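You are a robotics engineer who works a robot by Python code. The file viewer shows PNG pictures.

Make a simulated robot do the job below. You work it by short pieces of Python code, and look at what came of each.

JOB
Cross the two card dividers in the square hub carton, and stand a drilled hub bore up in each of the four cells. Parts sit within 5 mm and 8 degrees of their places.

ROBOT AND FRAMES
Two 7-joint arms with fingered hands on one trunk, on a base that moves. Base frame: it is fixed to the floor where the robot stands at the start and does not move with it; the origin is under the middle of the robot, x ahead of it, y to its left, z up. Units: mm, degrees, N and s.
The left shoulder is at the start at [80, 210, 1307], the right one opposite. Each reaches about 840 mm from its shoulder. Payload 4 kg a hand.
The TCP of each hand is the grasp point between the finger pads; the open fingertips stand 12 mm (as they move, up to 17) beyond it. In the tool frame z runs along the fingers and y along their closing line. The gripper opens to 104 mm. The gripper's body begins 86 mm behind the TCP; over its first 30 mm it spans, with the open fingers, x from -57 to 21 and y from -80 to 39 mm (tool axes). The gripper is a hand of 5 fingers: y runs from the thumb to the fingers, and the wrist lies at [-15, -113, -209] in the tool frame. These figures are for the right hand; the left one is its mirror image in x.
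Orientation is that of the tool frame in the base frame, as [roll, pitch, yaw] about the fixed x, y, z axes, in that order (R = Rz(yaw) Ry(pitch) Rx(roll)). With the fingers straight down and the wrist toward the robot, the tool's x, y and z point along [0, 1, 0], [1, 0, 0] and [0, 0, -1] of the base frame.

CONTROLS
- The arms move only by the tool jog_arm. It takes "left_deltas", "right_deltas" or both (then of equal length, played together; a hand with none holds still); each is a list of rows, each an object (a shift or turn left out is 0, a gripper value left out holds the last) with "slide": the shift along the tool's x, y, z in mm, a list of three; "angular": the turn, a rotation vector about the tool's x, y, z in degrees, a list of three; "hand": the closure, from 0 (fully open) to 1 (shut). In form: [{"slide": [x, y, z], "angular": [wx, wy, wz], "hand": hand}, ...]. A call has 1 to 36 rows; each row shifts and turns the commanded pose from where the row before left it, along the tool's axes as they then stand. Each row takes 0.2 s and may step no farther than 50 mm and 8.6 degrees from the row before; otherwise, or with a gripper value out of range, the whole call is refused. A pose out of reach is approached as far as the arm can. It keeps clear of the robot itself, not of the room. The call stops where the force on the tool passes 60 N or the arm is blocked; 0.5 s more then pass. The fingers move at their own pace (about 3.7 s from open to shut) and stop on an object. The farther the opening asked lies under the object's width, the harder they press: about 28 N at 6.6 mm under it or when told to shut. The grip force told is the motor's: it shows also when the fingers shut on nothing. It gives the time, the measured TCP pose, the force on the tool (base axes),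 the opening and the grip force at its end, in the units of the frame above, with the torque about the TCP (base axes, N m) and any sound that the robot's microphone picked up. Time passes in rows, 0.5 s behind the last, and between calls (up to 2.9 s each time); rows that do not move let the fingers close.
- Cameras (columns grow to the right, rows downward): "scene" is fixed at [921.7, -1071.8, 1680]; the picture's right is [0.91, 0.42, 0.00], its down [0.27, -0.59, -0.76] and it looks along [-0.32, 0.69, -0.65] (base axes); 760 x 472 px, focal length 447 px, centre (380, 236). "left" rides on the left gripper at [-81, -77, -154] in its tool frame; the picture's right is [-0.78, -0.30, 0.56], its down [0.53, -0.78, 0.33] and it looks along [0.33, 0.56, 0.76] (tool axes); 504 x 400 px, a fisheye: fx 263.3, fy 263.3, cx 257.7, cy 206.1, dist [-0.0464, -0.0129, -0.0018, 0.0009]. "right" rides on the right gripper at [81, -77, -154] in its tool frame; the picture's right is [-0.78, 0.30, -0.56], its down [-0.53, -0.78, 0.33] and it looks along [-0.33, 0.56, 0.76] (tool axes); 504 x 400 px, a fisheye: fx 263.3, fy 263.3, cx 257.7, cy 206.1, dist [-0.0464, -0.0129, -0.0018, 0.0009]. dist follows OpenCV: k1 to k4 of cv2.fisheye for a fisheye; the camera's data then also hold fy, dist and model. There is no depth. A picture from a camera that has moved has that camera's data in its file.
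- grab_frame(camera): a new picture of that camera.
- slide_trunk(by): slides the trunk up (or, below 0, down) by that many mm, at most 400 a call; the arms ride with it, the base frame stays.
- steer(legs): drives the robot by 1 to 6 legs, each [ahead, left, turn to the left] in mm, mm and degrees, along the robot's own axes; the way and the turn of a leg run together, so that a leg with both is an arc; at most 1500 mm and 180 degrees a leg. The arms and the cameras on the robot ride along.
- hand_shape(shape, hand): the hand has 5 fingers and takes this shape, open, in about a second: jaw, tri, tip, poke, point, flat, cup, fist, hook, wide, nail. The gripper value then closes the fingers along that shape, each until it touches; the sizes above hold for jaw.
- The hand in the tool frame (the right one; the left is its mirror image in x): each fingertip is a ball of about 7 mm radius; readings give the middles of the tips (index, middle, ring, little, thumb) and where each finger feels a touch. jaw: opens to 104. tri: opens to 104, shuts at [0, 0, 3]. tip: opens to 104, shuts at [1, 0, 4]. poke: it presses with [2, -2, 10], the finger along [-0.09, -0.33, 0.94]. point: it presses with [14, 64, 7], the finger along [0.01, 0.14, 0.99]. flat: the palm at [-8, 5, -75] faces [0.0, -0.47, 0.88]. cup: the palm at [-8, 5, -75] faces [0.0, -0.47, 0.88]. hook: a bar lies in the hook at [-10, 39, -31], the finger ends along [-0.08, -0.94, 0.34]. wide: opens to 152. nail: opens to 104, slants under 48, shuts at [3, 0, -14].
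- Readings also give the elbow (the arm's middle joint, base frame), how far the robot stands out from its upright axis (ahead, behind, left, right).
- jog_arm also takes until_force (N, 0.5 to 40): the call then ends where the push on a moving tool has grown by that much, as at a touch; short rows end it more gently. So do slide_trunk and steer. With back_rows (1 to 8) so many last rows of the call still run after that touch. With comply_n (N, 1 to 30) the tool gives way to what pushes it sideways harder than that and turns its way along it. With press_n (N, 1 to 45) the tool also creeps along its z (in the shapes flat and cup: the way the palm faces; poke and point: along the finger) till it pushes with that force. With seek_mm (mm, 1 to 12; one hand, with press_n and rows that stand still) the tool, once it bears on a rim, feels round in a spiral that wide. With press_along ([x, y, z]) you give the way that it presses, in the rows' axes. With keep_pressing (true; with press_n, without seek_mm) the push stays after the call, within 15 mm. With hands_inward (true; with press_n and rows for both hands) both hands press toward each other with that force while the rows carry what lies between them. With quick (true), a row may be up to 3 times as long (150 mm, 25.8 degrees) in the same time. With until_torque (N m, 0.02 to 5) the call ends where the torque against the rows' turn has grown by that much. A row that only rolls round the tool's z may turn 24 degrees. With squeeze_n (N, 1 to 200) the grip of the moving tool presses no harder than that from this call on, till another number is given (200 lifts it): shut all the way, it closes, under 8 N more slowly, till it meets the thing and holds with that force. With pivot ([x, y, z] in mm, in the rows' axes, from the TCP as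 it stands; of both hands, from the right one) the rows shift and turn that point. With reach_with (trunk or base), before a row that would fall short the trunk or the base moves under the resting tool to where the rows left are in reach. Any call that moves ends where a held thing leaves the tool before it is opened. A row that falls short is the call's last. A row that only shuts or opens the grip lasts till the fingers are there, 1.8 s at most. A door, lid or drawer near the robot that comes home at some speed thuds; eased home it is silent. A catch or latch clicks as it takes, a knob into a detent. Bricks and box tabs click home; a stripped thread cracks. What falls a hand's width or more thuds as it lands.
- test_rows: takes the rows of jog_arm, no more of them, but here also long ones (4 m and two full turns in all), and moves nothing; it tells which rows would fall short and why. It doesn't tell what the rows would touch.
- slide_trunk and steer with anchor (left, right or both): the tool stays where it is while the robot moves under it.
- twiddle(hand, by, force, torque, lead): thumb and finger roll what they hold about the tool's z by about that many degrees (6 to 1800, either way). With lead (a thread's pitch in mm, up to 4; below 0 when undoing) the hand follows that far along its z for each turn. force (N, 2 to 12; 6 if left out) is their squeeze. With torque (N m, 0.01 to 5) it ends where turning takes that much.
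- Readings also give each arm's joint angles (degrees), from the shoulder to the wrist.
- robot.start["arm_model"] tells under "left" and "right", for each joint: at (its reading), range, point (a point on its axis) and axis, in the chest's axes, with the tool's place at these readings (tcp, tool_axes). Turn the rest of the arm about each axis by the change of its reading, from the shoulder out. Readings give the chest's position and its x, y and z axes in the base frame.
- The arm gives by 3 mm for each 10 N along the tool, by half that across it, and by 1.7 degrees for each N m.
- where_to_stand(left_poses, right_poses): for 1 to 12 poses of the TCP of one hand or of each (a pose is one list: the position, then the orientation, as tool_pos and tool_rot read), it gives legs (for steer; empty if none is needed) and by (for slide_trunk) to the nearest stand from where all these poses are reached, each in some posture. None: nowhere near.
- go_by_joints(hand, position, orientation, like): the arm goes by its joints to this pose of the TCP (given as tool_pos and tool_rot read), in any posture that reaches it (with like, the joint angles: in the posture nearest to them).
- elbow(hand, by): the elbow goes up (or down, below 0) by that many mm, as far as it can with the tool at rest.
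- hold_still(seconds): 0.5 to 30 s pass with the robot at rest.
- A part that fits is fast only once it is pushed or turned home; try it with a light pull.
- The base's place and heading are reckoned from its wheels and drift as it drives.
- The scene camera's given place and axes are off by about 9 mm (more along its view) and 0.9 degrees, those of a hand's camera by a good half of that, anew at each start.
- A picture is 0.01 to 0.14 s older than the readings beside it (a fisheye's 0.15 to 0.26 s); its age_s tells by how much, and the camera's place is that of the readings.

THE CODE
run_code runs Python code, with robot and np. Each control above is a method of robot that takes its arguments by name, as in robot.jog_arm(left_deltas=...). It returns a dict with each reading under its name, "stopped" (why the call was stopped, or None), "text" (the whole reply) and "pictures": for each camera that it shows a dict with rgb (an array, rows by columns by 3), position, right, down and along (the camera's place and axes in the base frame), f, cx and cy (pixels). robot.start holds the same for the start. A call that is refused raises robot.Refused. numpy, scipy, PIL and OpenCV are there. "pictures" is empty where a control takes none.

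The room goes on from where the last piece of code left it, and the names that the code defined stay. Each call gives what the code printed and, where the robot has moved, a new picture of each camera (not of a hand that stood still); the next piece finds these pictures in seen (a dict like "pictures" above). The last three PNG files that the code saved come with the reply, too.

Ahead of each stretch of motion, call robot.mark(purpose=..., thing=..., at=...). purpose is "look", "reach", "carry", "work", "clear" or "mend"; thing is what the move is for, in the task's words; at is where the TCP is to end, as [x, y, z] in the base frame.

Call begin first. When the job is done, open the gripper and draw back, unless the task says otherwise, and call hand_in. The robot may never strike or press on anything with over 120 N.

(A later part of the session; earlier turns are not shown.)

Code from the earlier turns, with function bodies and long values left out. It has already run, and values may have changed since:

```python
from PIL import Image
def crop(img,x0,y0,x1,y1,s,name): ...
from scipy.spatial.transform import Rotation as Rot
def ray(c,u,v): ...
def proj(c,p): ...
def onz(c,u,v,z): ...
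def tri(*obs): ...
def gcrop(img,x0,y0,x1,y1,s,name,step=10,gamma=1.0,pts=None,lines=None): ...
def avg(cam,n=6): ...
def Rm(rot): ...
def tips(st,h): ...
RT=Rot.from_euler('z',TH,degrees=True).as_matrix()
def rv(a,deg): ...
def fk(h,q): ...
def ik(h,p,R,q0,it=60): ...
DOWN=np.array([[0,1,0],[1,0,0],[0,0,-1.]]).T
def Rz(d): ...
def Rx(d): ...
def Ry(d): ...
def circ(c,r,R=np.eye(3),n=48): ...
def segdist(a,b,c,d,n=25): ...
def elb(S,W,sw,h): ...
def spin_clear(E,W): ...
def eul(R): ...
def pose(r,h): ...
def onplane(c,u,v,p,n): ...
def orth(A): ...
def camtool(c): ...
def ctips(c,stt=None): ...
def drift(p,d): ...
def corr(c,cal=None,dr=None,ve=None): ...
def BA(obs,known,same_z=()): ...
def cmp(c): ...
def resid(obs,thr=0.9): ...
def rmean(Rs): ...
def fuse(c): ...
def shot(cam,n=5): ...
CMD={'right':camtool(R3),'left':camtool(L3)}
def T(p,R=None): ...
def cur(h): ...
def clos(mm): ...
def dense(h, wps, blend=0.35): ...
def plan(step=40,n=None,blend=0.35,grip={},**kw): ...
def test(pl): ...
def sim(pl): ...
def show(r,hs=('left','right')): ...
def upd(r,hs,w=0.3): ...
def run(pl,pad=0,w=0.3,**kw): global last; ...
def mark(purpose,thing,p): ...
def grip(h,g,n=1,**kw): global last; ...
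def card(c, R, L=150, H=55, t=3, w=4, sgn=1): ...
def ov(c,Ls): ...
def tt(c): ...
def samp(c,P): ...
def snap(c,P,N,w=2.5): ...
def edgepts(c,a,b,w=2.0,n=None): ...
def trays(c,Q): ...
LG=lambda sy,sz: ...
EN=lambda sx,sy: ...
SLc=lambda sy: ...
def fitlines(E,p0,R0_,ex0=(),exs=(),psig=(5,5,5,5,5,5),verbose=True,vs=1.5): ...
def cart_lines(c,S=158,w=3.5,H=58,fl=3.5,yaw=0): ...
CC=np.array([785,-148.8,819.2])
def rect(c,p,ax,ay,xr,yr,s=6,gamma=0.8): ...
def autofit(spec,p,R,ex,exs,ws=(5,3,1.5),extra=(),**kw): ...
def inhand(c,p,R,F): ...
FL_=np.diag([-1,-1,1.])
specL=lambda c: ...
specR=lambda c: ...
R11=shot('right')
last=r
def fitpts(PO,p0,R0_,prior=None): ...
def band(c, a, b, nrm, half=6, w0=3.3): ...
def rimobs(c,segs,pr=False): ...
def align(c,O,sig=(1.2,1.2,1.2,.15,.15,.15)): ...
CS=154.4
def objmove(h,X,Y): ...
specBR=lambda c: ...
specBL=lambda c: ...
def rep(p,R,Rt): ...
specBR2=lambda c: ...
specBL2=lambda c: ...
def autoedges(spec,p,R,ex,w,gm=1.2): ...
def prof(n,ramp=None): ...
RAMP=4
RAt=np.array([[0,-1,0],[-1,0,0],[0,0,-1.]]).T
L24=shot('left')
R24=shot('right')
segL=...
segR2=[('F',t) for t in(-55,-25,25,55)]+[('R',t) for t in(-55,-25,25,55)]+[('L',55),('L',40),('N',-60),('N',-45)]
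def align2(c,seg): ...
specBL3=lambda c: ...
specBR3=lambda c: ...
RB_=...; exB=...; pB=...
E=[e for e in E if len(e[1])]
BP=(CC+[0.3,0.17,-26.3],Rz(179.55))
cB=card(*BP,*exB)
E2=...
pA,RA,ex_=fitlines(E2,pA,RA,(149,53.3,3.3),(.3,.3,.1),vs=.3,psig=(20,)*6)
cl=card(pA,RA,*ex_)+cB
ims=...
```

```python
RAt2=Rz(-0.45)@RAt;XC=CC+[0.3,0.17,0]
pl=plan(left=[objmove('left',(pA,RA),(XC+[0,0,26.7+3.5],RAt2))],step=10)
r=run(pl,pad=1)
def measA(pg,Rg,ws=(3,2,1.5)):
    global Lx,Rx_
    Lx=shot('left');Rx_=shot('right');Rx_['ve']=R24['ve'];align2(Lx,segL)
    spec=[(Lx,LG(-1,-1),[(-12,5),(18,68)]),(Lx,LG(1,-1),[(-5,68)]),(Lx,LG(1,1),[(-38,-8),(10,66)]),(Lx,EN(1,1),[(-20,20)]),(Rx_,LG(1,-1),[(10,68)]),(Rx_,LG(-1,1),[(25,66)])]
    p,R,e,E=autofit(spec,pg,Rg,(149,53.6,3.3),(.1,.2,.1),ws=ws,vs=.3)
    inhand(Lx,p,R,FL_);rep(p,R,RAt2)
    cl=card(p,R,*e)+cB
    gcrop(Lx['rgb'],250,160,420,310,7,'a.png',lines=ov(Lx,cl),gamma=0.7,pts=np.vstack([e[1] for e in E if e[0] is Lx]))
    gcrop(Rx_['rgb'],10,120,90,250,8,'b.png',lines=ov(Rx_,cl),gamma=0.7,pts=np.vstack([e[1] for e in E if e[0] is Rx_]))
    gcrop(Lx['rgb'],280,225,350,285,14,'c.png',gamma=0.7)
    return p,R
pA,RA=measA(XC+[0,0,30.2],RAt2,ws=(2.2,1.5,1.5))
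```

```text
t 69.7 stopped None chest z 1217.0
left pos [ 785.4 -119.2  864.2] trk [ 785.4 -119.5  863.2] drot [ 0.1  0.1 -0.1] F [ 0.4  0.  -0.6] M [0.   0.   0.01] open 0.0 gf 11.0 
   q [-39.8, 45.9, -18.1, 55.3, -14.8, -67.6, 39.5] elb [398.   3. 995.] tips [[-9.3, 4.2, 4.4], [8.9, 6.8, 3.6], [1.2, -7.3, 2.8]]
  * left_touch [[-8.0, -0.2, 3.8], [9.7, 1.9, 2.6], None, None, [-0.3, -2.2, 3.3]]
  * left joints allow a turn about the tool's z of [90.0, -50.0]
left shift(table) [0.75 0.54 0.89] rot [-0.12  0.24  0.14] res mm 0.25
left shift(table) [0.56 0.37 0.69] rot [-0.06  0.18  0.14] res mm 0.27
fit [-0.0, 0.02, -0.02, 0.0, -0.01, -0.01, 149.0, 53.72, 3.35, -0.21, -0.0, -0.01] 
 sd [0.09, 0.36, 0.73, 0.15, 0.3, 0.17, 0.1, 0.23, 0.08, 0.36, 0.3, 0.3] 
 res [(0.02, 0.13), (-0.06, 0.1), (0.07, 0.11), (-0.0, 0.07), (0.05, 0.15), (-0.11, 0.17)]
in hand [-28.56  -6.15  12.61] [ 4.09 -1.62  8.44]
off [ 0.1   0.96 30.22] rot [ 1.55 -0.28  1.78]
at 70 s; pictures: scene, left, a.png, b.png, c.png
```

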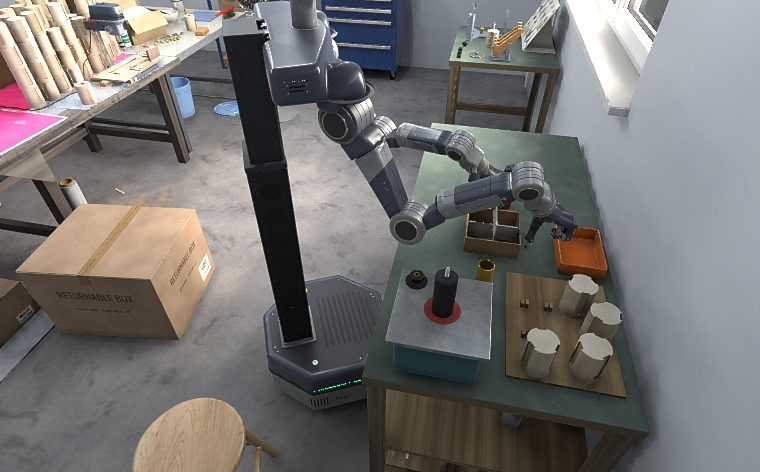

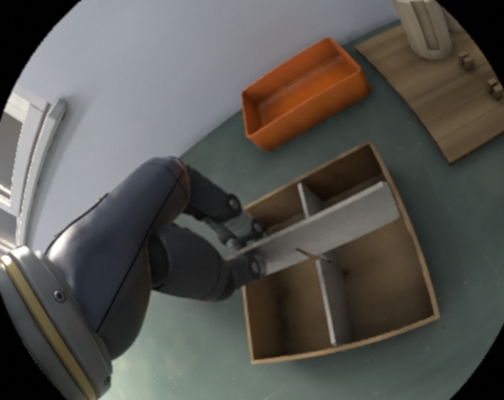

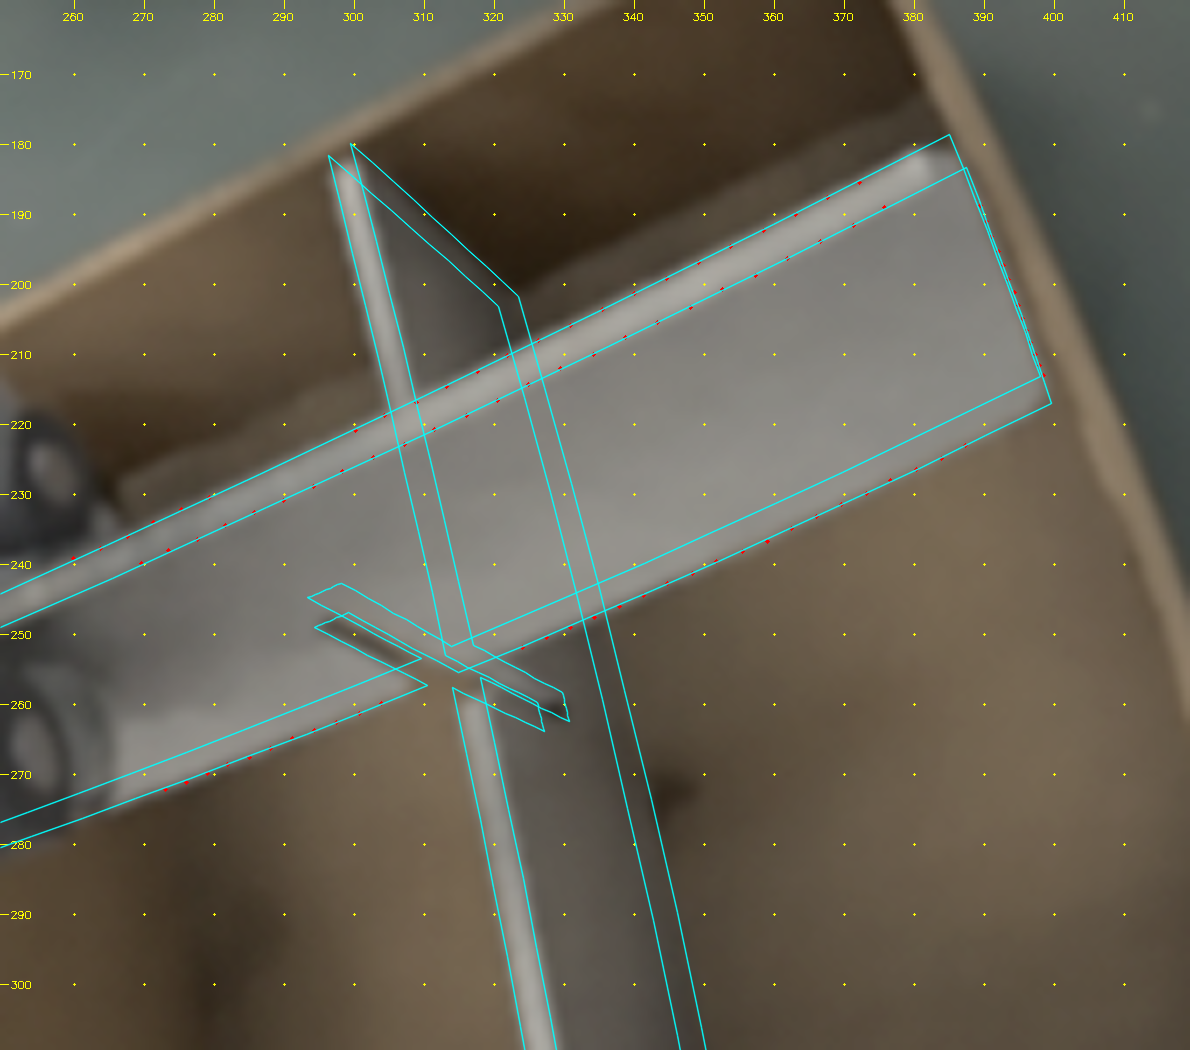

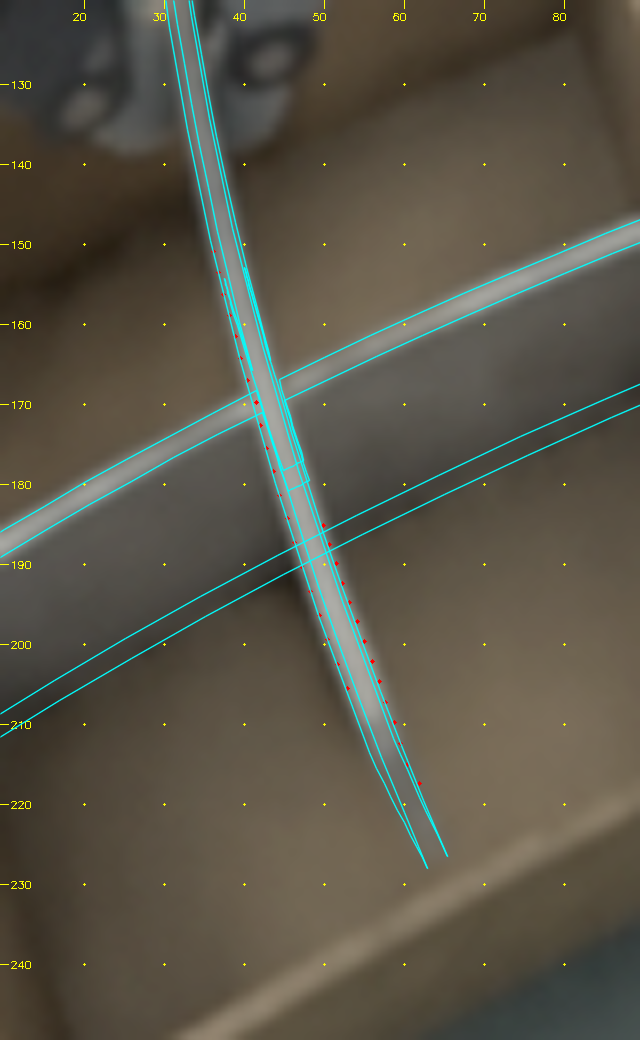

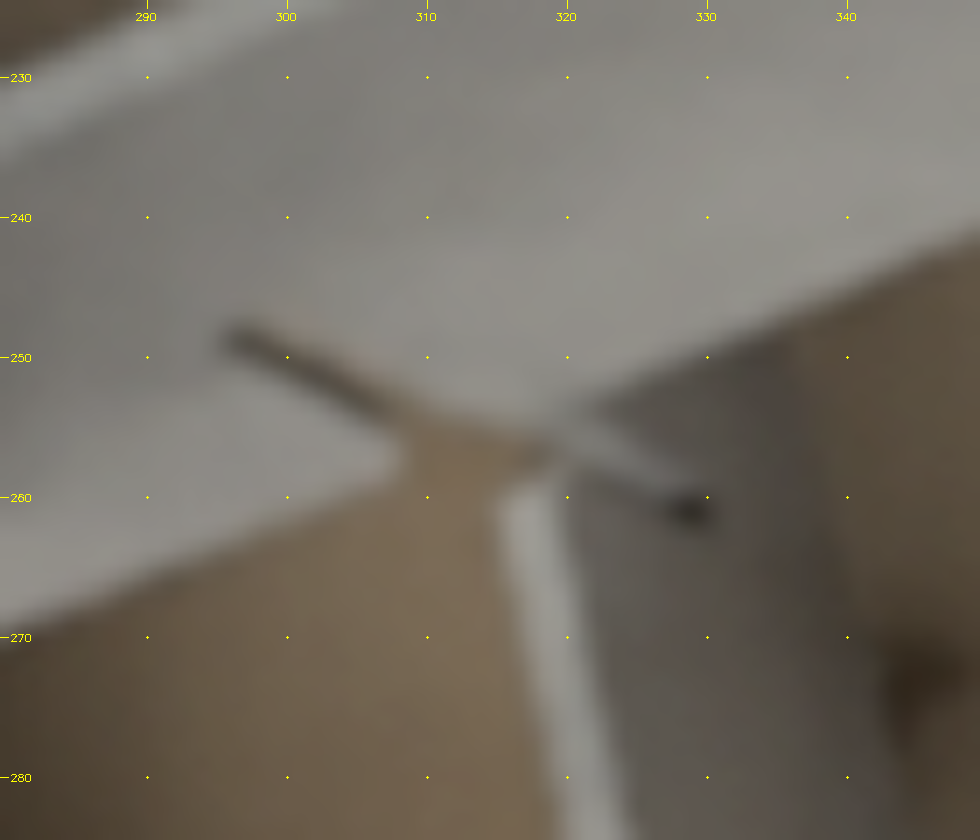

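```python
X=(pA,RA);Rt_=Rot.from_rotvec(np.radians([0.4,0,0.5])).as_matrix()@RAt2
mark('work','card divider',cur('left')[0]-[0,0,57])
pl=plan(left=[objmove('left',X,(XC+[0,0,28.5],Rt_)),objmove('left',X,(XC+[0,0,12],Rt_))],step=4)
r=run(pl,until_force=2.5)
z=30.2+(cur('left')[0][2]-863.5)+0.6;print(z)
pA,RA=measA(XC+[0,0,z],RAt2,ws=(2.2,1.5,1.5))
```

```text
t 72.1 stopped None chest z 1217.0
left pos [ 786.4 -119.5  843.5] trk [ 786.3 -120.   844.7] drot [0.3 0.1 0.2] F [-0.2 -0.1  0.3] M [-0.01  0.    0.01] open 0.0 gf 11.1 
   q [-39.5, 45.2, -17.8, 52.9, -13.8, -64.1, 39.2] elb [392.  -0. 994.] tips [[-9.3, 4.2, 4.4], [8.9, 6.8, 3.6], [-0.2, -7.0, 3.7]]
  * left_touch [[-8.7, -0.4, 4.3], [9.2, 2.2, 2.8], None, None, [0.1, -1.7, 3.5]]
  * left joints allow a turn about the tool's z of [90.0, -50.0]
11.64905635604923
left shift(table) [ 1.8  -0.71  2.23] rot [-0.06  0.27  0.29] res mm 0.3
left shift(table) [ 1.49 -0.66  2.09] rot [-0.05  0.2   0.24] res mm 0.24
fit [0.08, 0.75, -0.86, 0.74, 0.23, -1.04, 149.0, 53.46, 0.62, 0.26, 0.0, -0.0] 
 sd [0.11, 0.45, 0.84, 0.26, 0.41, 0.27, 0.1, 0.26, 0.22, 0.42, 0.3, 0.3] 
 res [(-0.12, 0.79), (0.04, 0.28), (0.02, 0.64), (0.02, 0.25), (-0.07, 0.23), (0.14, 0.2)]
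in hand [-29.33  -6.41  11.46] [ 5.07 -0.68  8.23]
off [ 0.39  0.47 11.72] rot [1.44 1.16 1.08]
at 72 s; pictures: scene, left, a.png, b.png, c.png
```

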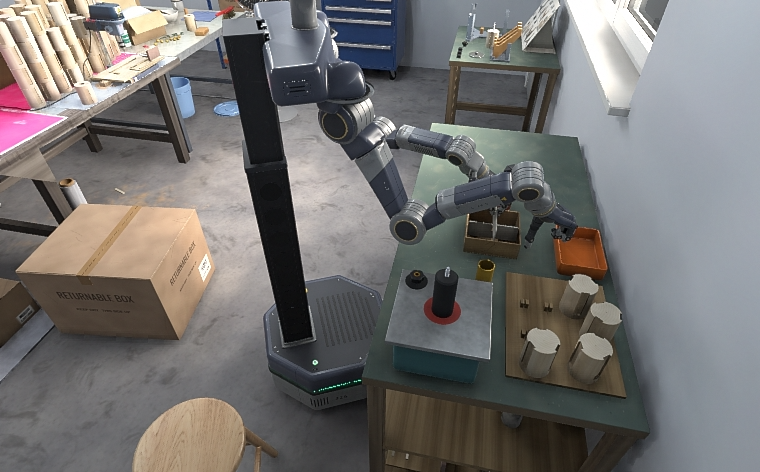

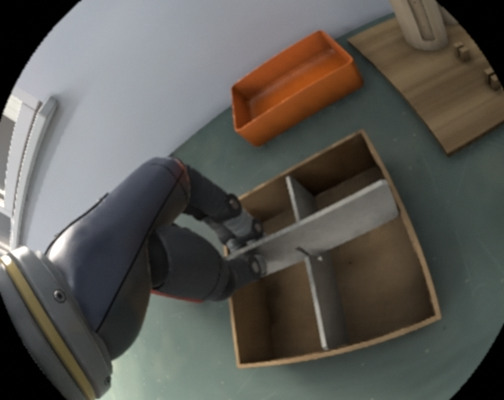

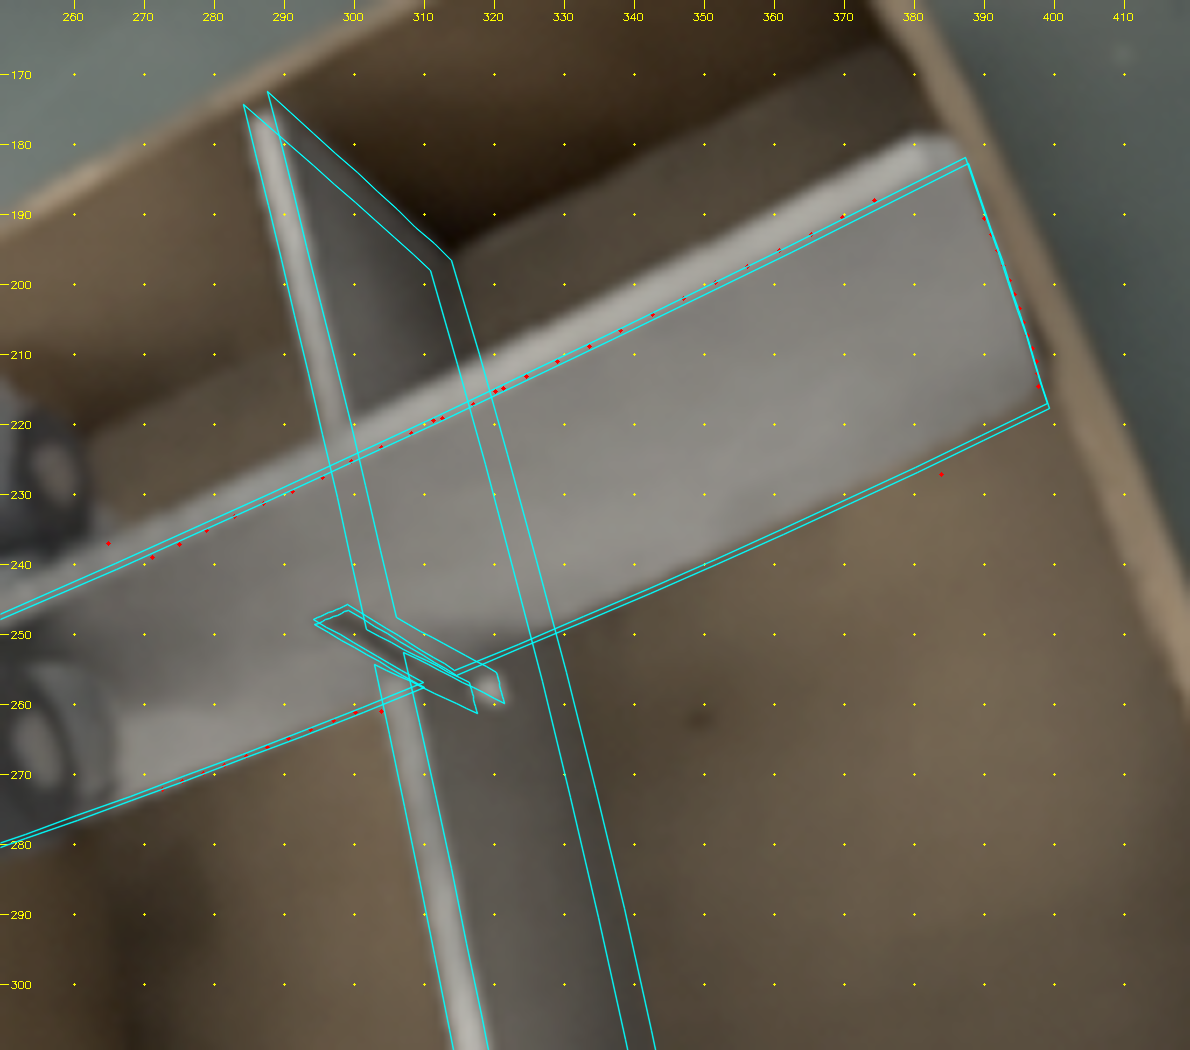

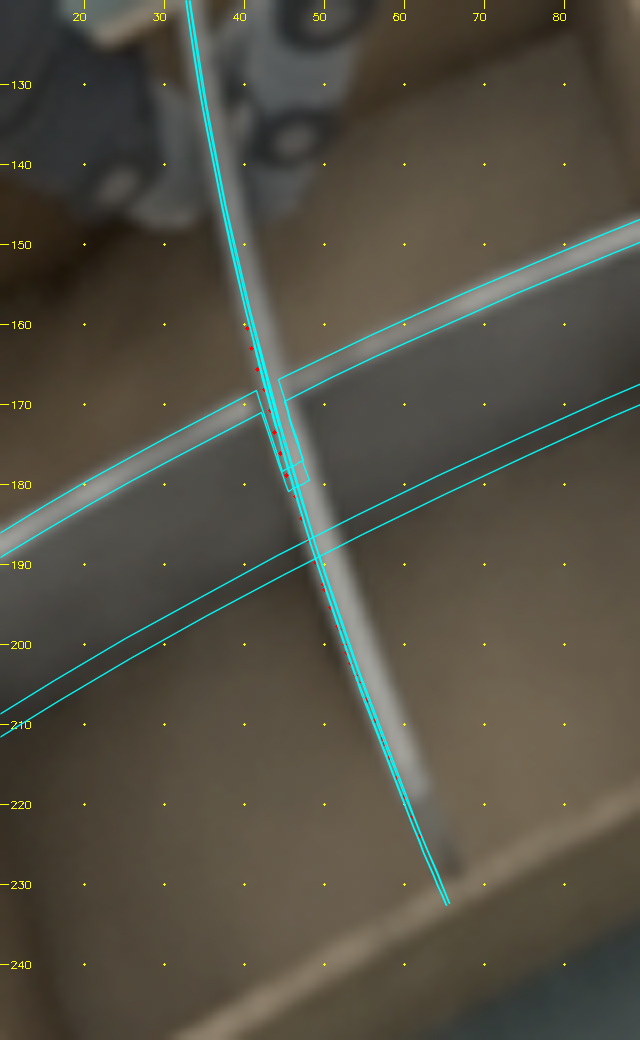

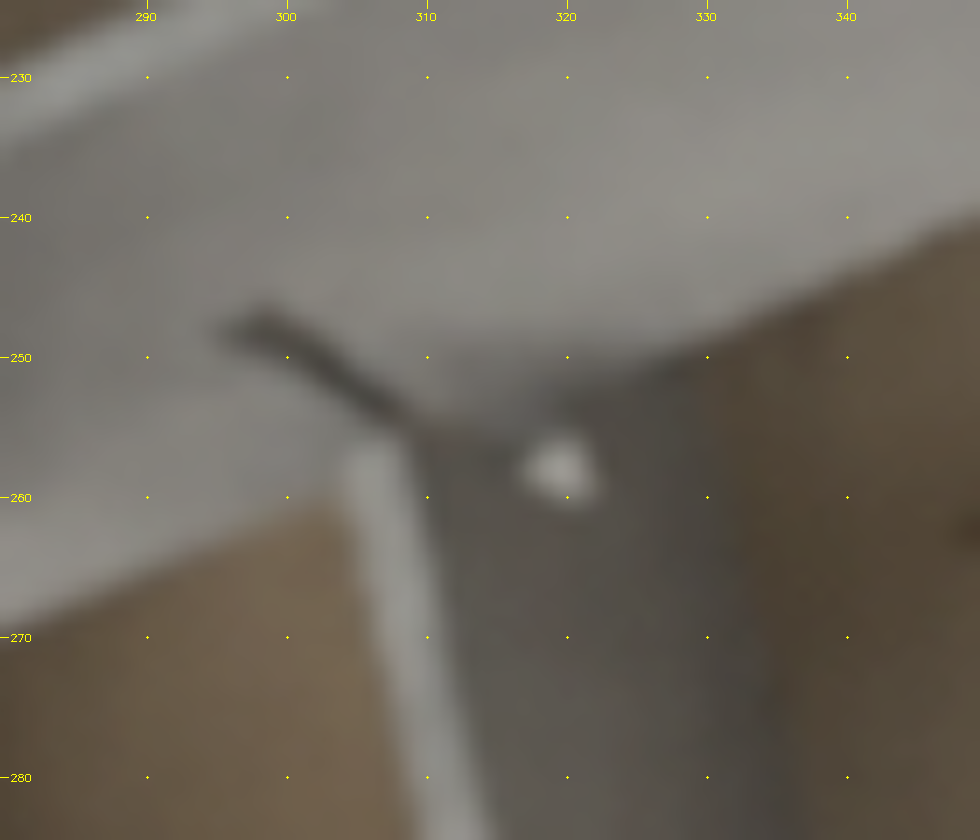

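```python
X=(XC+[0.8,0.4,11.7],Rot.from_rotvec(np.radians([1.0,0.3,0.8])).as_matrix()@RAt2)
def chain(h,*pls):
    return {h:(sum([p[h][0] for p in pls],[]),sum([p[h][1] for p in pls],[]))}
def plan2(h,w1,w2,s1,s2,**kw):
    global RAMP
    a=plan(**{h:w1},step=s1,**kw);sv=CMD[h];CMD[h]=T(*a[h][1][-1]);RAMP=0.5;b=plan(**{h:w2},step=s2);RAMP=4;CMD[h]=sv
    return chain(h,a,b)
RAMP=2
pl=plan2('left',[objmove('left',X,(XC+[0,0,4],RAt2)),objmove('left',X,(XC+[0,0,-23],RAt2))],[objmove('left',X,(XC+[0,0,-30],RAt2))],4,1.0)
r=run(pl,until_force=2.5)
Lx=shot('left');Rx_=shot('right');Rx_['ve']=R24['ve'];align2(Lx,segL)
cl=card(XC+[0,0,-26.3],RAt2,149,53.2,3.3)+cB
gcrop(Lx['rgb'],210,130,420,320,5,'a.png',lines=ov(Lx,cl),gamma=0.7)
gcrop(Rx_['rgb'],0,90,130,270,6,'b.png',lines=ov(Rx_,cl),gamma=0.7)
```

```text
t 76.6 stopped stopped in row 19 (left hand): the force on the tool changed by as much as was asked; the commanded pose now lies on the row's line, as far along as the tool got chest z 1217.0
left pos [ 786.5 -120.3  803.1] trk [ 785.8 -120.   802.2] drot [-0.1  0.2  0.1] F [-0.6 -0.4  0.6] M [-0.01  0.   -0.01] open 0.0 gf 11.2 
   q [-39.4, 43.2, -17.8, 48.3, -14.0, -56.7, 40.7] elb [386.   6. 985.] tips [[-9.3, 4.2, 4.4], [8.9, 6.8, 3.6], [-0.2, -7.0, 3.7]]
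  * left_touch [[-8.6, 0.6, 4.2], [8.6, 1.9, 3.5], None, None, [0.5, -2.2, 2.5]]
  * left joints allow a turn about the tool's z of [80.0, -50.0]
  * stopped in row 19 (left hand) the force on the tool changed by as much as was asked; the commanded pose now lies on the row's line, as far along as the tool got
left shift(table) [1.73 0.48 2.48] rot [-0.08  0.38  0.27] res mm 0.32
left shift(table) [1.57 0.37 2.3 ] rot [-0.02  0.33  0.25] res mm 0.27
at 77 s; pictures: scene, left, a.png, b.png
```

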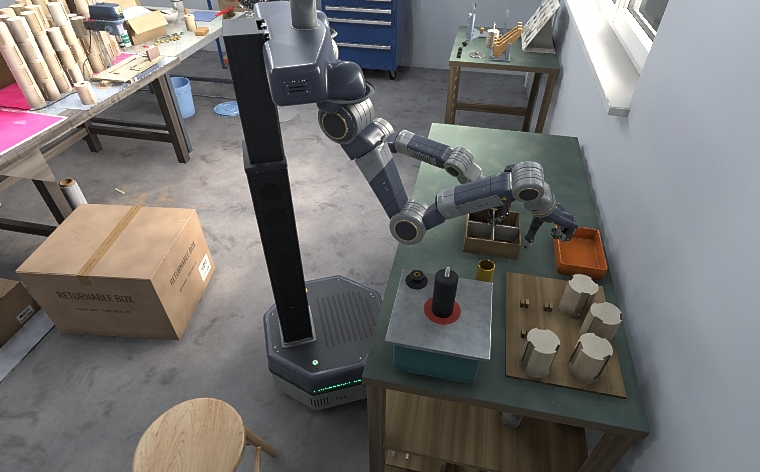

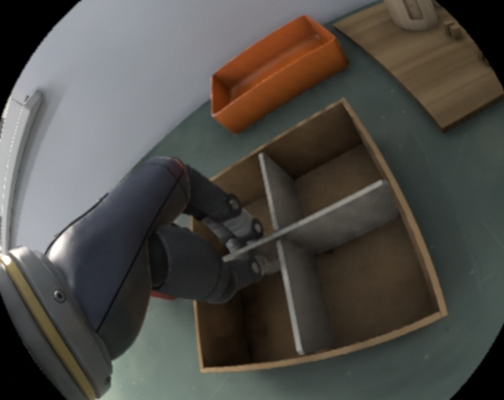

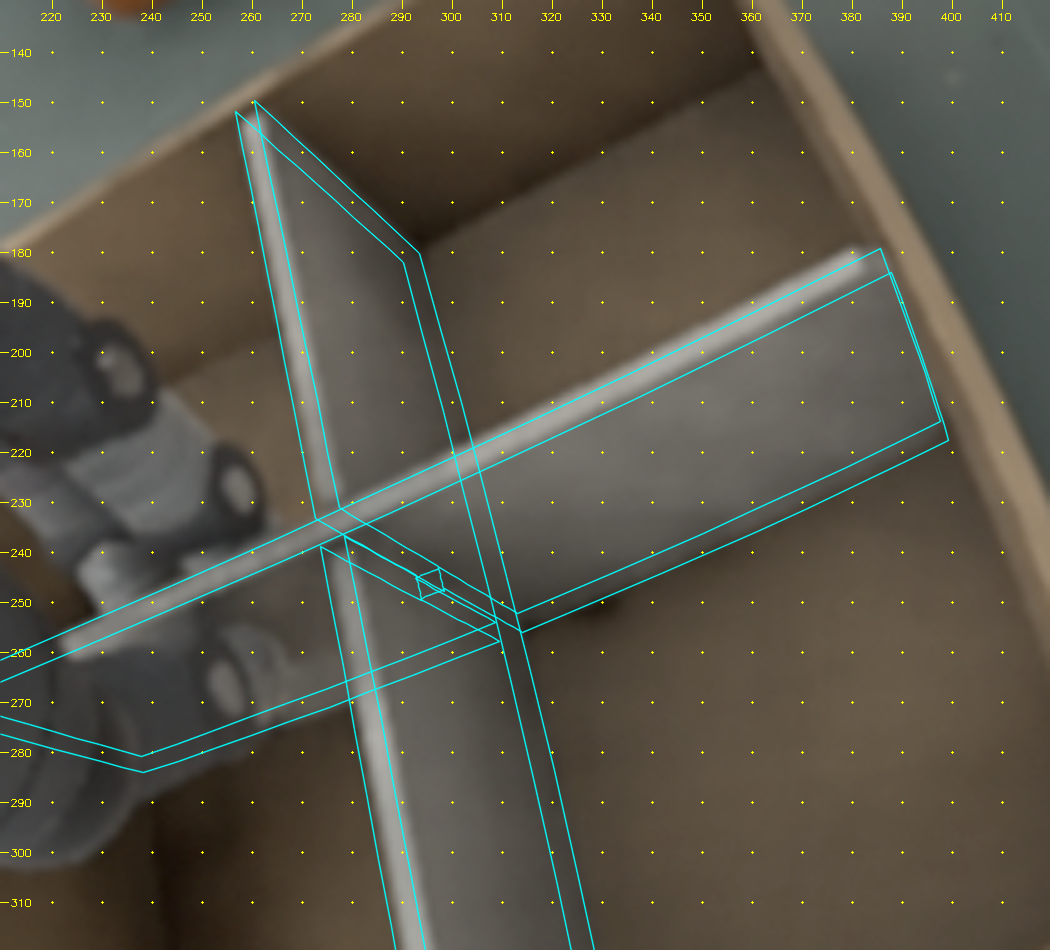

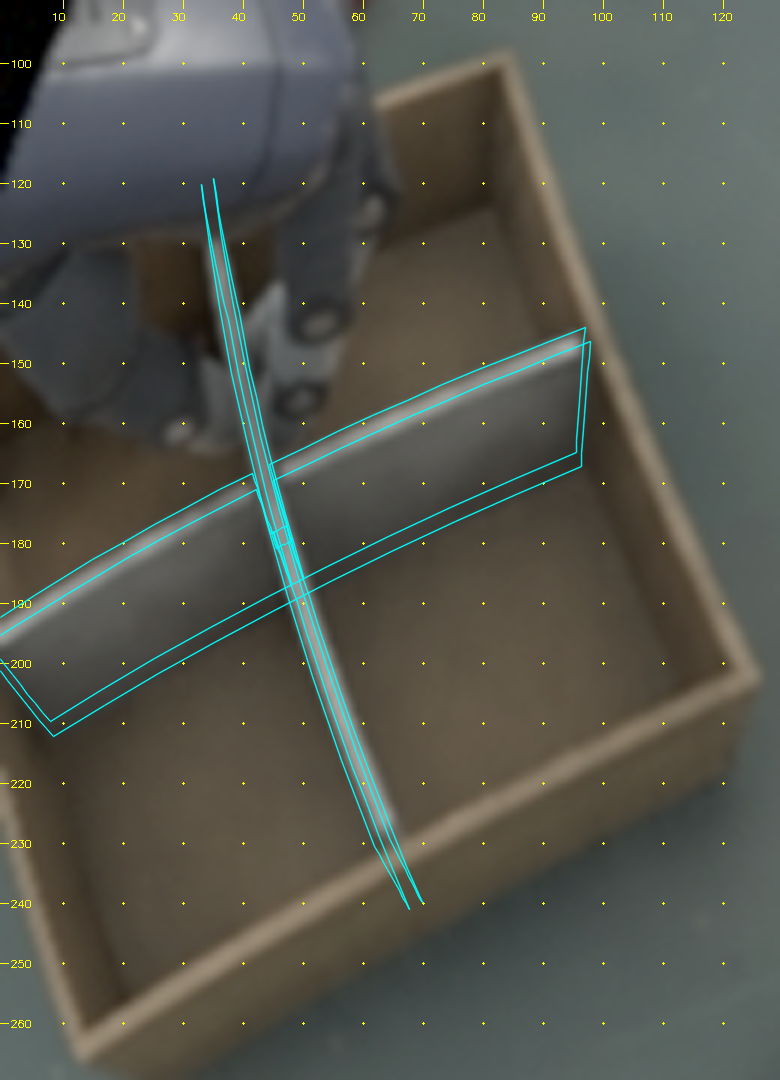

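```python
mark('clear','card divider',cur('left')[0]+[0,0,70])
r=grip('left',clos(18))
Lx=shot('left');Rx_=shot('right');Rx_['ve']=R24['ve'];align2(Lx,segL);Sx=shot('scene')
def divs(c,tb=(-55,-25,25,55),ta=(-55,-25,25,55)):
    print(' B v:',[(t,float(np.round(band(c,CC+[t-7,0,0],CC+[t+7,0,0],[0,1,0])[0][:2].mean(),1))) for t in tb],' A u:',[(t,float(np.round(band(c,CC+[0,t-7,0],CC+[0,t+7,0],[1,0,0])[0][:2].mean(),1))) for t in ta])
divs(Lx,ta=(-55,-25));divs(Rx_,ta=(-55,-25))
Image.fromarray(rect(R11,[1003.3,-397.9,863.8],[1,0,0],[0,1,0],(-45,45),(-45,45),s=8)).save('a.png')
Image.fromarray(rect(Sx,[1000,-500,863.8],[1,0,0],[0,1,0],(-150,100),(-140,150),s=3.5)).save('b.png')
Image.fromarray(rect(R11,[1003.3,-397.9,863.8]+28.5*Rz(157)[:,0],Rz(157)[:,1],[0,0,1],(-45,45),(-105,10),s=6)).save('c.png')
```

```text
t 78.2 stopped None chest z 1217.0
left pos [ 786.4 -120.3  802.9] trk [ 786.5 -120.3  803.1] drot [-0. -0. -0.] F [-0.2  0.6  0.4] M [ 0.03 -0.02 -0.02] open 17.4 gf 0.0 
   q [-39.4, 43.2, -17.8, 48.3, -14.0, -56.7, 40.7] elb [386.   6. 985.] tips [[-9.7, 15.4, 3.5], [8.6, 15.3, 3.4], [-0.3, -15.8, 3.1]]
  * left_mean force [-0.01, -0.13, 0.04]
  * right_mean force [0.01, 0.18, 0.04]
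  * left joints allow a turn about the tool's z of [80.0, -50.0]
left shift(table) [1.73 0.61 2.53] rot [-0.1   0.4   0.25] res mm 3.48
left shift(table) [1.61 0.54 2.4 ] rot [-0.06  0.36  0.24] res mm 1.65
 B v: [(-55, -0.1), (-25, -0.3), (25, -0.6), (55, -0.7)]  A u: [(-55, 1.4), (-25, 1.1)]
 B v: [(-55, -0.9), (-25, -1.0), (25, -1.2), (55, -1.3)]  A u: [(-55, 1.6), (-25, 1.4)]
at 78 s; pictures: scene, left, a.png, b.png, c.png
```

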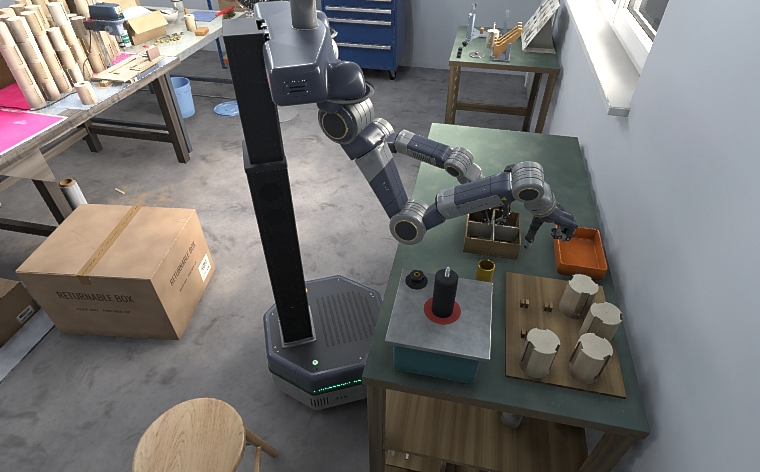

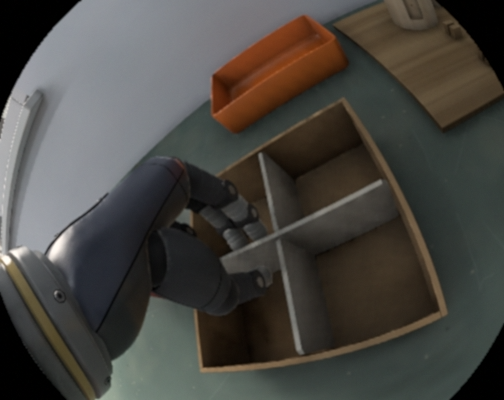

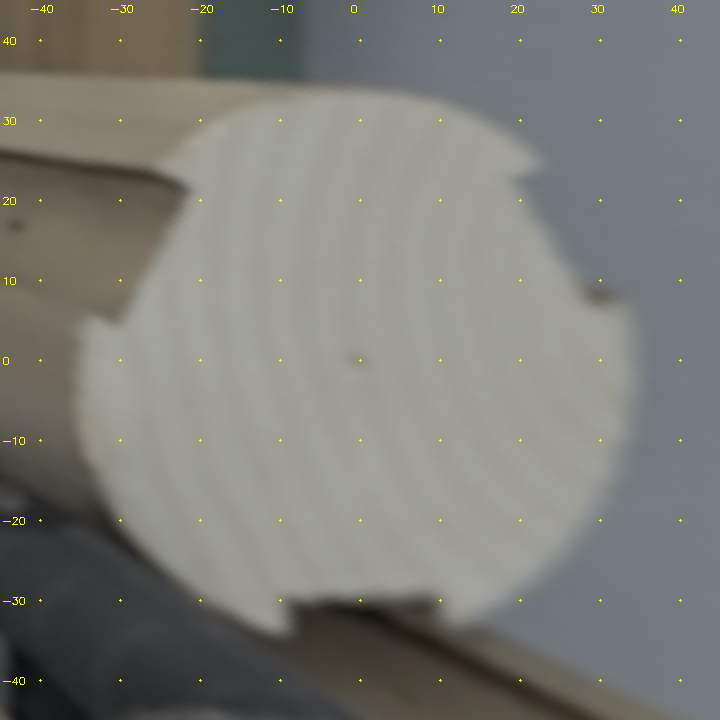

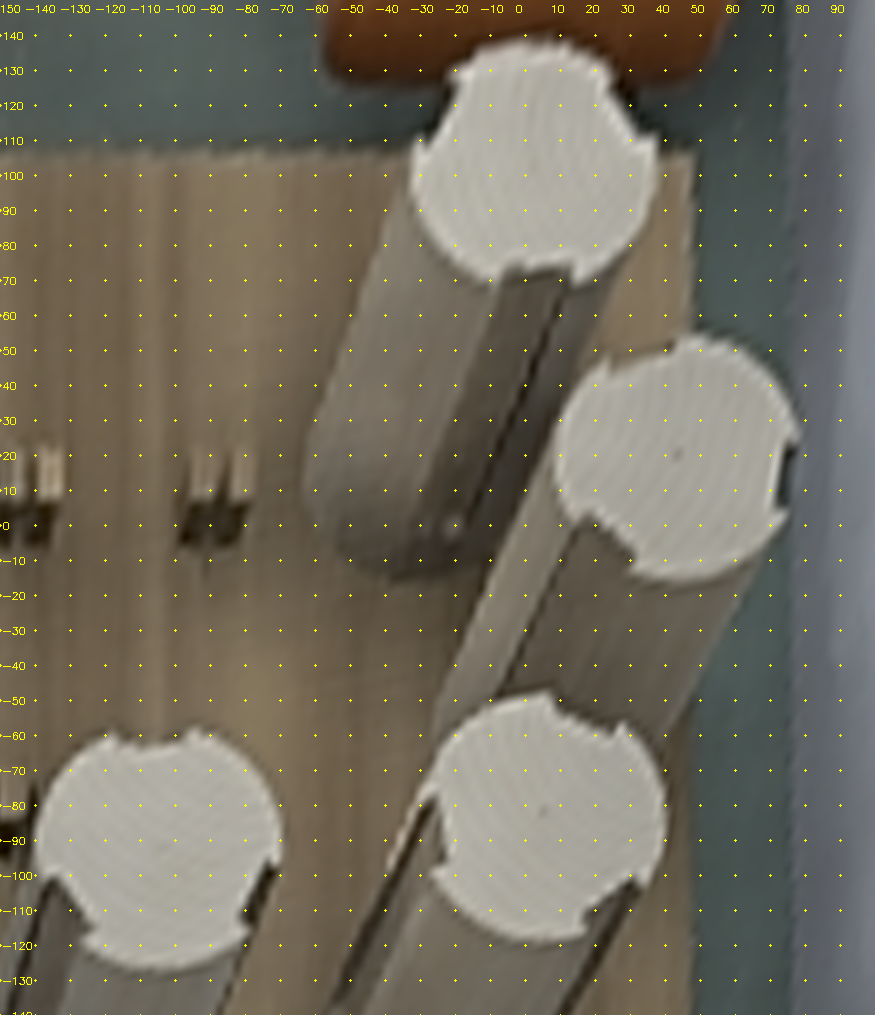

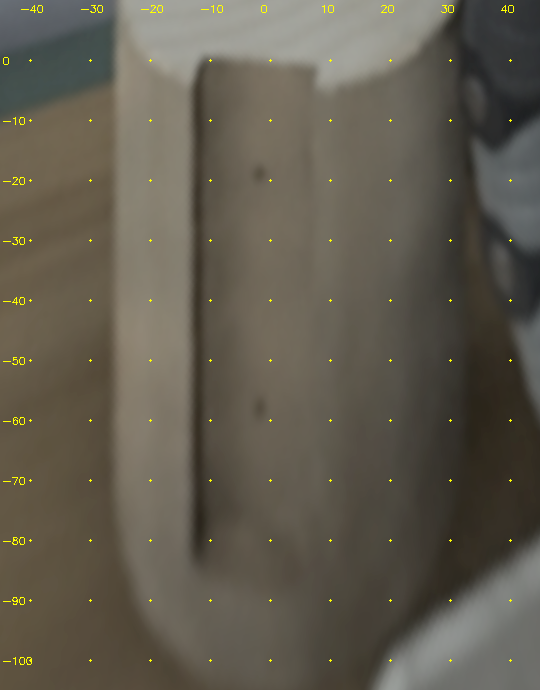

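```python
def YP(yaw,pitch): return Rz(yaw)@Ry(-pitch)@DOWN
def arc(p0,a0,p1,a1,n=4):
    return [(np.array(p0)+(np.array(p1)-p0)*k/n,YP(*(np.array(a0)+(np.array(a1,float)-a0)*k/n))) for k in range(1,n+1)]
def simseq(h,wps,q=None):
    CA=np.array(last['chest axes']).T;cp=np.array(last['chest position']);q=np.array(last[h+'_joint angles']) if q is None else q
    pl=plan(**{h:wps},step=25);Q=[];mc=1e9;me=0
    for p,R in pl[h][1]:
        q,e=ik(h,CA.T@(RT@p-cp),orth(CA.T@RT@R),q);P=(fk(h,q)[2]@CA.T+cp)@RT;Q.append(q);mc=min(mc,spin_clear(P[3],P[5]));me=max(me,e)
    Q=np.array(Q);print(h,'end',q.round(0),'min',Q.min(0).round(0),'max',Q.max(0).round(0),'elb',P[3].round(0),'wr',P[5].round(0),'sp',round(mc),'err',round(me,1))
for psi,PHc,pit in ((0,[670,-70,1090],90),(-15,[700,-70,1080],90),(0,[700,-90,1060],80),(-20,[720,-90,1060],90)):
    PHc=np.array(PHc,float);Rr=YP(90+psi,pit);Rl=YP(-90+psi,180-pit);print(psi,PHc,pit)
    simseq('right',[([1003,-398,850],YP(-4,0)),([1003,-398,975],YP(-4,0))]+arc([1003,-398,975],(-4,0),PHc-Rr[:,2]*34,(90+psi,pit)))
    simseq('left',[([786,-120,880],YP(0,0))]+arc([786,-120,880],(0,0),PHc-Rl[:,2]*34,(-90+psi,180-pit)))
```

```text
0 [ 670.  -70. 1090.] 90
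right end [ 31.   4.  -8.  94. 127. -82. -86.] min [ 31.   4.  -8.  53.   6. -89. -86.] max [ 44.  55.   1. 107. 127. -64.  -2.] elb [ 391. -336.  916.] wr [ 685. -313.  977.] sp 102 err 0.0
left end [ -11.   48.   -4.   34.  129. -106.  -88.] min [ -39.   25.  -18.   34.  -13. -106.  -88.] max [ -6.  48.  -4.  87. 129. -50.  40.] elb [ 395.   99. 1000.] wr [685. 173. 977.] sp 378 err 0.0
-15 [ 700.  -70. 1080.] 90
right end [ 34.  -3. -12.  98. 127. -71. -98.] min [ 34.  -3. -12.  53.   6. -89. -98.] max [ 43.  54.  -2. 110. 127. -59.  -2.] elb [ 356. -333.  918.] wr [ 652. -309.  967.] sp 117 err 0.0
left end [ -22.   86.  -18.    2.  134. -115. -113.] min [ -39.   31.  -18.    2.  -13. -115. -117.] max [ -9.  86.  -4.  80. 134. -51.  40.] elb [ 492.   72. 1175.] wr [ 792.   90. 1181.] sp 378 err 255.4
0 [ 700.  -90. 1060.] 80
right end [ 33.  10.  -4.  90. 118. -87. -80.] min [ 33.  10.  -8.  53.   6. -89. -80.] max [ 44.  55.   1. 103. 118. -64.  -2.] elb [ 423. -338.  918.] wr [ 715. -349.  990.] sp 97 err 0.0
left end [ -20.   67.  -13.    2.  142. -115. -111.] min [ -39.   25.  -20.    2.  -13. -115. -112.] max [ -8.  67.  -6.  83. 142. -42.  40.] elb [ 461.   80. 1082.] wr [746. 113. 991.] sp 378 err 98.9
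-20 [ 720.  -90. 1060.] 90
right end [  37.   -3.  -11.   95.  128.  -72. -102.] min [  37.   -4.  -11.   53.    6.  -89. -102.] max [ 44.  54.  -3. 109. 128. -57.  -2.] elb [ 352. -331.  919.] wr [ 651. -324.  947.] sp 115 err 0.0
left end [ -29.   93.  -20.    2.  133. -115. -124.] min [ -39.   33.  -20.    2.  -13. -115. -131.] max [-12.  95.  -5.  77. 133. -50.  40.] elb [ 497.   37. 1215.] wr [ 793.   18. 1260.] sp 378 err 394.7
at 78 s; pictures: none, as the robot has not moved
```

```python
for psi,PHc in ((25,[650,-20,1070]),(20,[680,-40,1040]),(30,[690,-50,1020]),(10,[660,-40,1020])):
    PHc=np.array(PHc,float);Rl=YP(-90+psi,90);print(psi,PHc)
    for a in ((90+psi,90),(-90+psi,-90)):
        simseq('right',[([1003,-398,850],YP(-4,0)),([1003,-398,975],YP(-4,0))]+arc([1003,-398,975],(-4,0),PHc-YP(*a)[:,2]*34,a))
    simseq('left',[([786,-120,880],YP(0,0))]+arc([786,-120,880],(0,0),PHc-Rl[:,2]*34,(-90+psi,90)))
```

```text
25 [ 650.  -20. 1070.]
right end [ 18.  21.  -7.  70. 130. -96. -84.] min [ 18.  18.  -8.  53.   6. -96. -84.] max [ 43.  55.   1.  99. 130. -64.  -2.] elb [ 480. -320.  930.] wr [ 766. -234.  957.] sp 105 err 0.0
right end [ 47.  45. -47.  98.  90. -99. 129.] min [  24.   40.  -55.   53.   -0. -115.  -30.] max [ 47.  75.  -3.  98.  91. -64. 129.] elb [ 577. -416.  996.] wr [ 739. -247. 1184.] sp 90 err 58.2
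left end [  2.  24.  -7.  67. 130. -88. -91.] min [-39.  15. -18.  47. -13. -88. -91.] max [  3.  47.  -7.  95. 130. -44.  40.] elb [284.  91. 935.] wr [561. 207. 957.] sp 378 err 0.0
20 [ 680.  -40. 1040.]
right end [ 21.  22.  -6.  63. 129. -99. -89.] min [ 21.  18.  -8.  53.   6. -99. -89.] max [ 43.  55.   1.  97. 129. -64.  -2.] elb [ 483. -325.  931.] wr [ 777. -263.  927.] sp 95 err 0.0
right end [  49.   39.  -43.   96.   83. -101.  124.] min [  24.   39.  -51.   53.   -1. -115.  -30.] max [ 49.  72.  -1.  96.  84. -64. 124.] elb [ 550. -411.  974.] wr [ 749. -274. 1154.] sp 90 err 52.7
left end [ -3.  33.  -8.  49. 131. -94. -98.] min [-39.  18. -20.  47. -13. -94. -98.] max [ -1.  47.  -8.  89. 131. -42.  40.] elb [326. 101. 954.] wr [611. 194. 927.] sp 378 err 0.0
30 [ 690.  -50. 1020.]
right end [  18.   33.   -3.   44.  126. -113.  -89.] min [  18.   23.   -8.   44.    6. -113.  -89.] max [ 44.  55.   2.  92. 126. -64.  -2.] elb [ 533. -311.  954.] wr [ 825. -253.  907.] sp 86 err 0.0
right end [  45.   44.  -42.   83.   87. -105.  110.] min [  25.   40.  -51.   53.    0. -115.  -30.] max [ 45.  71.  -2.  83.  87. -64. 110.] elb [ 574. -407.  990.] wr [ 799. -268. 1134.] sp 98 err 38.4
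left end [  -2.   25.  -12.   56.  134.  -84. -107.] min [ -39.   15.  -23.   47.  -13.  -84. -107.] max [  0.  47. -12.  90. 134. -35.  40.] elb [293.  91. 937.] wr [581. 168. 907.] sp 378 err 0.0
10 [ 660.  -40. 1020.]
right end [ 27.  10. -11.  74. 129. -93. -96.] min [ 27.   8. -11.  53.   6. -93. -96.] max [ 44.  55.  -1. 102. 129. -64.  -2.] elb [ 423. -337.  918.] wr [ 717. -277.  907.] sp 96 err 0.0
right end [ -34.   94.  112.  110.  -59. -114.   32.] min [ -34.   40.   -8.   53.  -74. -115.  -30.] max [ 42.  94. 112. 110.  26. -64.  36.] elb [ 516.  -62. 1245.] wr [ 687. -282. 1134.] sp 117 err 51.7
left end [  -5.   39.   -7.   35.  129. -107.  -98.] min [ -39.   19.  -19.   35.  -13. -107.  -98.] max [ -1.  47.  -7.  87. 129. -45.  40.] elb [354. 109. 972.] wr [633. 202. 907.] sp 378 err 0.0
at 78 s; pictures: none, as the robot has not moved
```

```python
PSI=25;PHc=np.array([650,-20,1085.]);HR=YP(90+PSI,90);HL=YP(-90+PSI,90)
HZ=863.8;DEP=14
pLw=PHc-HL[:,2]*(34+60)
hub=np.array([1002.8,-397.8]);yaw=-4
g=np.r_[hub,HZ-DEP];pl_,Rl=cur('left')
mark('reach','drilled hub',g)
pl=plan(right=[(g+[-8,6,60],YP(yaw,0)),(g,YP(yaw,0))],left=[(pl_+[0,0,85],Rl)]+arc(pl_+[0,0,85],(0,0),pLw,(-90+PSI,90),3),grip={'right':clos(92),'left':(clos(92),4)})
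sim(pl);t=robot.test_rows(**{h+'_deltas':v[0] for h,v in pl.items()})['text'];print(t)
def hubtop(c,yaw,R=np.eye(3),r=34.7):
    pts=[]
    for k in range(3):
        a0=yaw+120*k;M=Rz(a0);hw=10;x=np.sqrt(r*r-hw*hw);da=np.degrees(np.arcsin(hw/r))
        pts+=[M@[x,-hw,0],M@[29.5,-hw,0],M@[29.5,hw,0]]+[Rz(a0+a)@[r,0,0] for a in np.linspace(da,120-da,14)]
    return np.array(c)+np.array(pts+pts[:1])@R.T
if t.startswith('every row'):
    r=run(pl)
    Rh=shot('right');Lh=shot('left')
    gcrop(Rh['rgb'],150,130,390,360,4,'a.png',lines=ov(Rh,[hubtop(np.r_[hub,HZ],32),circ(np.r_[hub,768],34.7)]),gamma=0.8)
```

```text
right 23 rows q [ 38.  48.  -6.  50.   6. -60.  -2.] elbow [ 595. -375. 1001.] wrist [ 888. -405. 1059.] spindle 118 err 0.0
left 23 rows q [  9.  25.  -5.  68. 130. -94. -84.] elbow [281. 105. 937.] wrist [535. 261. 972.] spindle 377 err 0.0
every row is in reach
left fingertips at the last pose, as now bent (base frame): [[576.0, 185.0, 1101.0], [591.0, 196.0, 1102.0], [566.0, 255.0, 1080.0], [573.0, 266.0, 1078.0], [583.0, 191.0, 1069.0]]
right fingertips at the last pose, as now bent (base frame): [[1112.0, -162.0, 847.0], [1114.0, -179.0, 847.0], [1060.0, -204.0, 907.0], [1060.0, -215.0, 913.0], [1013.0, -185.0, 848.0]]
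t 83.2 stopped None chest z 1217.2
right pos [1002.4 -397.5  850.7] trk [1002.8 -397.8  849.8] drot [ 0.3 -0.1 -0.1] F [-0.5  0.4  0.2] M [-0.01 -0.02 -0.01] open 90.1 gf 0.1 
   q [38.4, 47.4, -5.3, 51.0, 6.0, -61.1, -3.0] elb [ 592. -376. 1001.] tips [[9.6, 53.2, 3.5], [-9.2, 53.3, 3.9], [0.3, -54.1, 2.2]]
left pos [ 608.1   67.4 1086.9] trk [ 610.3   65.2 1085. ] drot [ 0.1  0.  -0.2] F [-0.6 -0.6  0.1] M [-0.02  0.   -0.01] open 92.7 gf 0.2 
   q [7.5, 24.3, -2.2, 69.3, 128.5, -94.5, -82.3] elb [282. 102. 933.] tips [[-8.8, 52.9, 4.3], [9.1, 52.8, 4.3], [-0.1, -54.1, 2.9]]
  * left joints allow a turn about the tool's z of [90.0, -270.0]
  * right joints allow a turn about the tool's z of [70.0, -50.0]
at 83 s; pictures: scene, right, left, a.png
```

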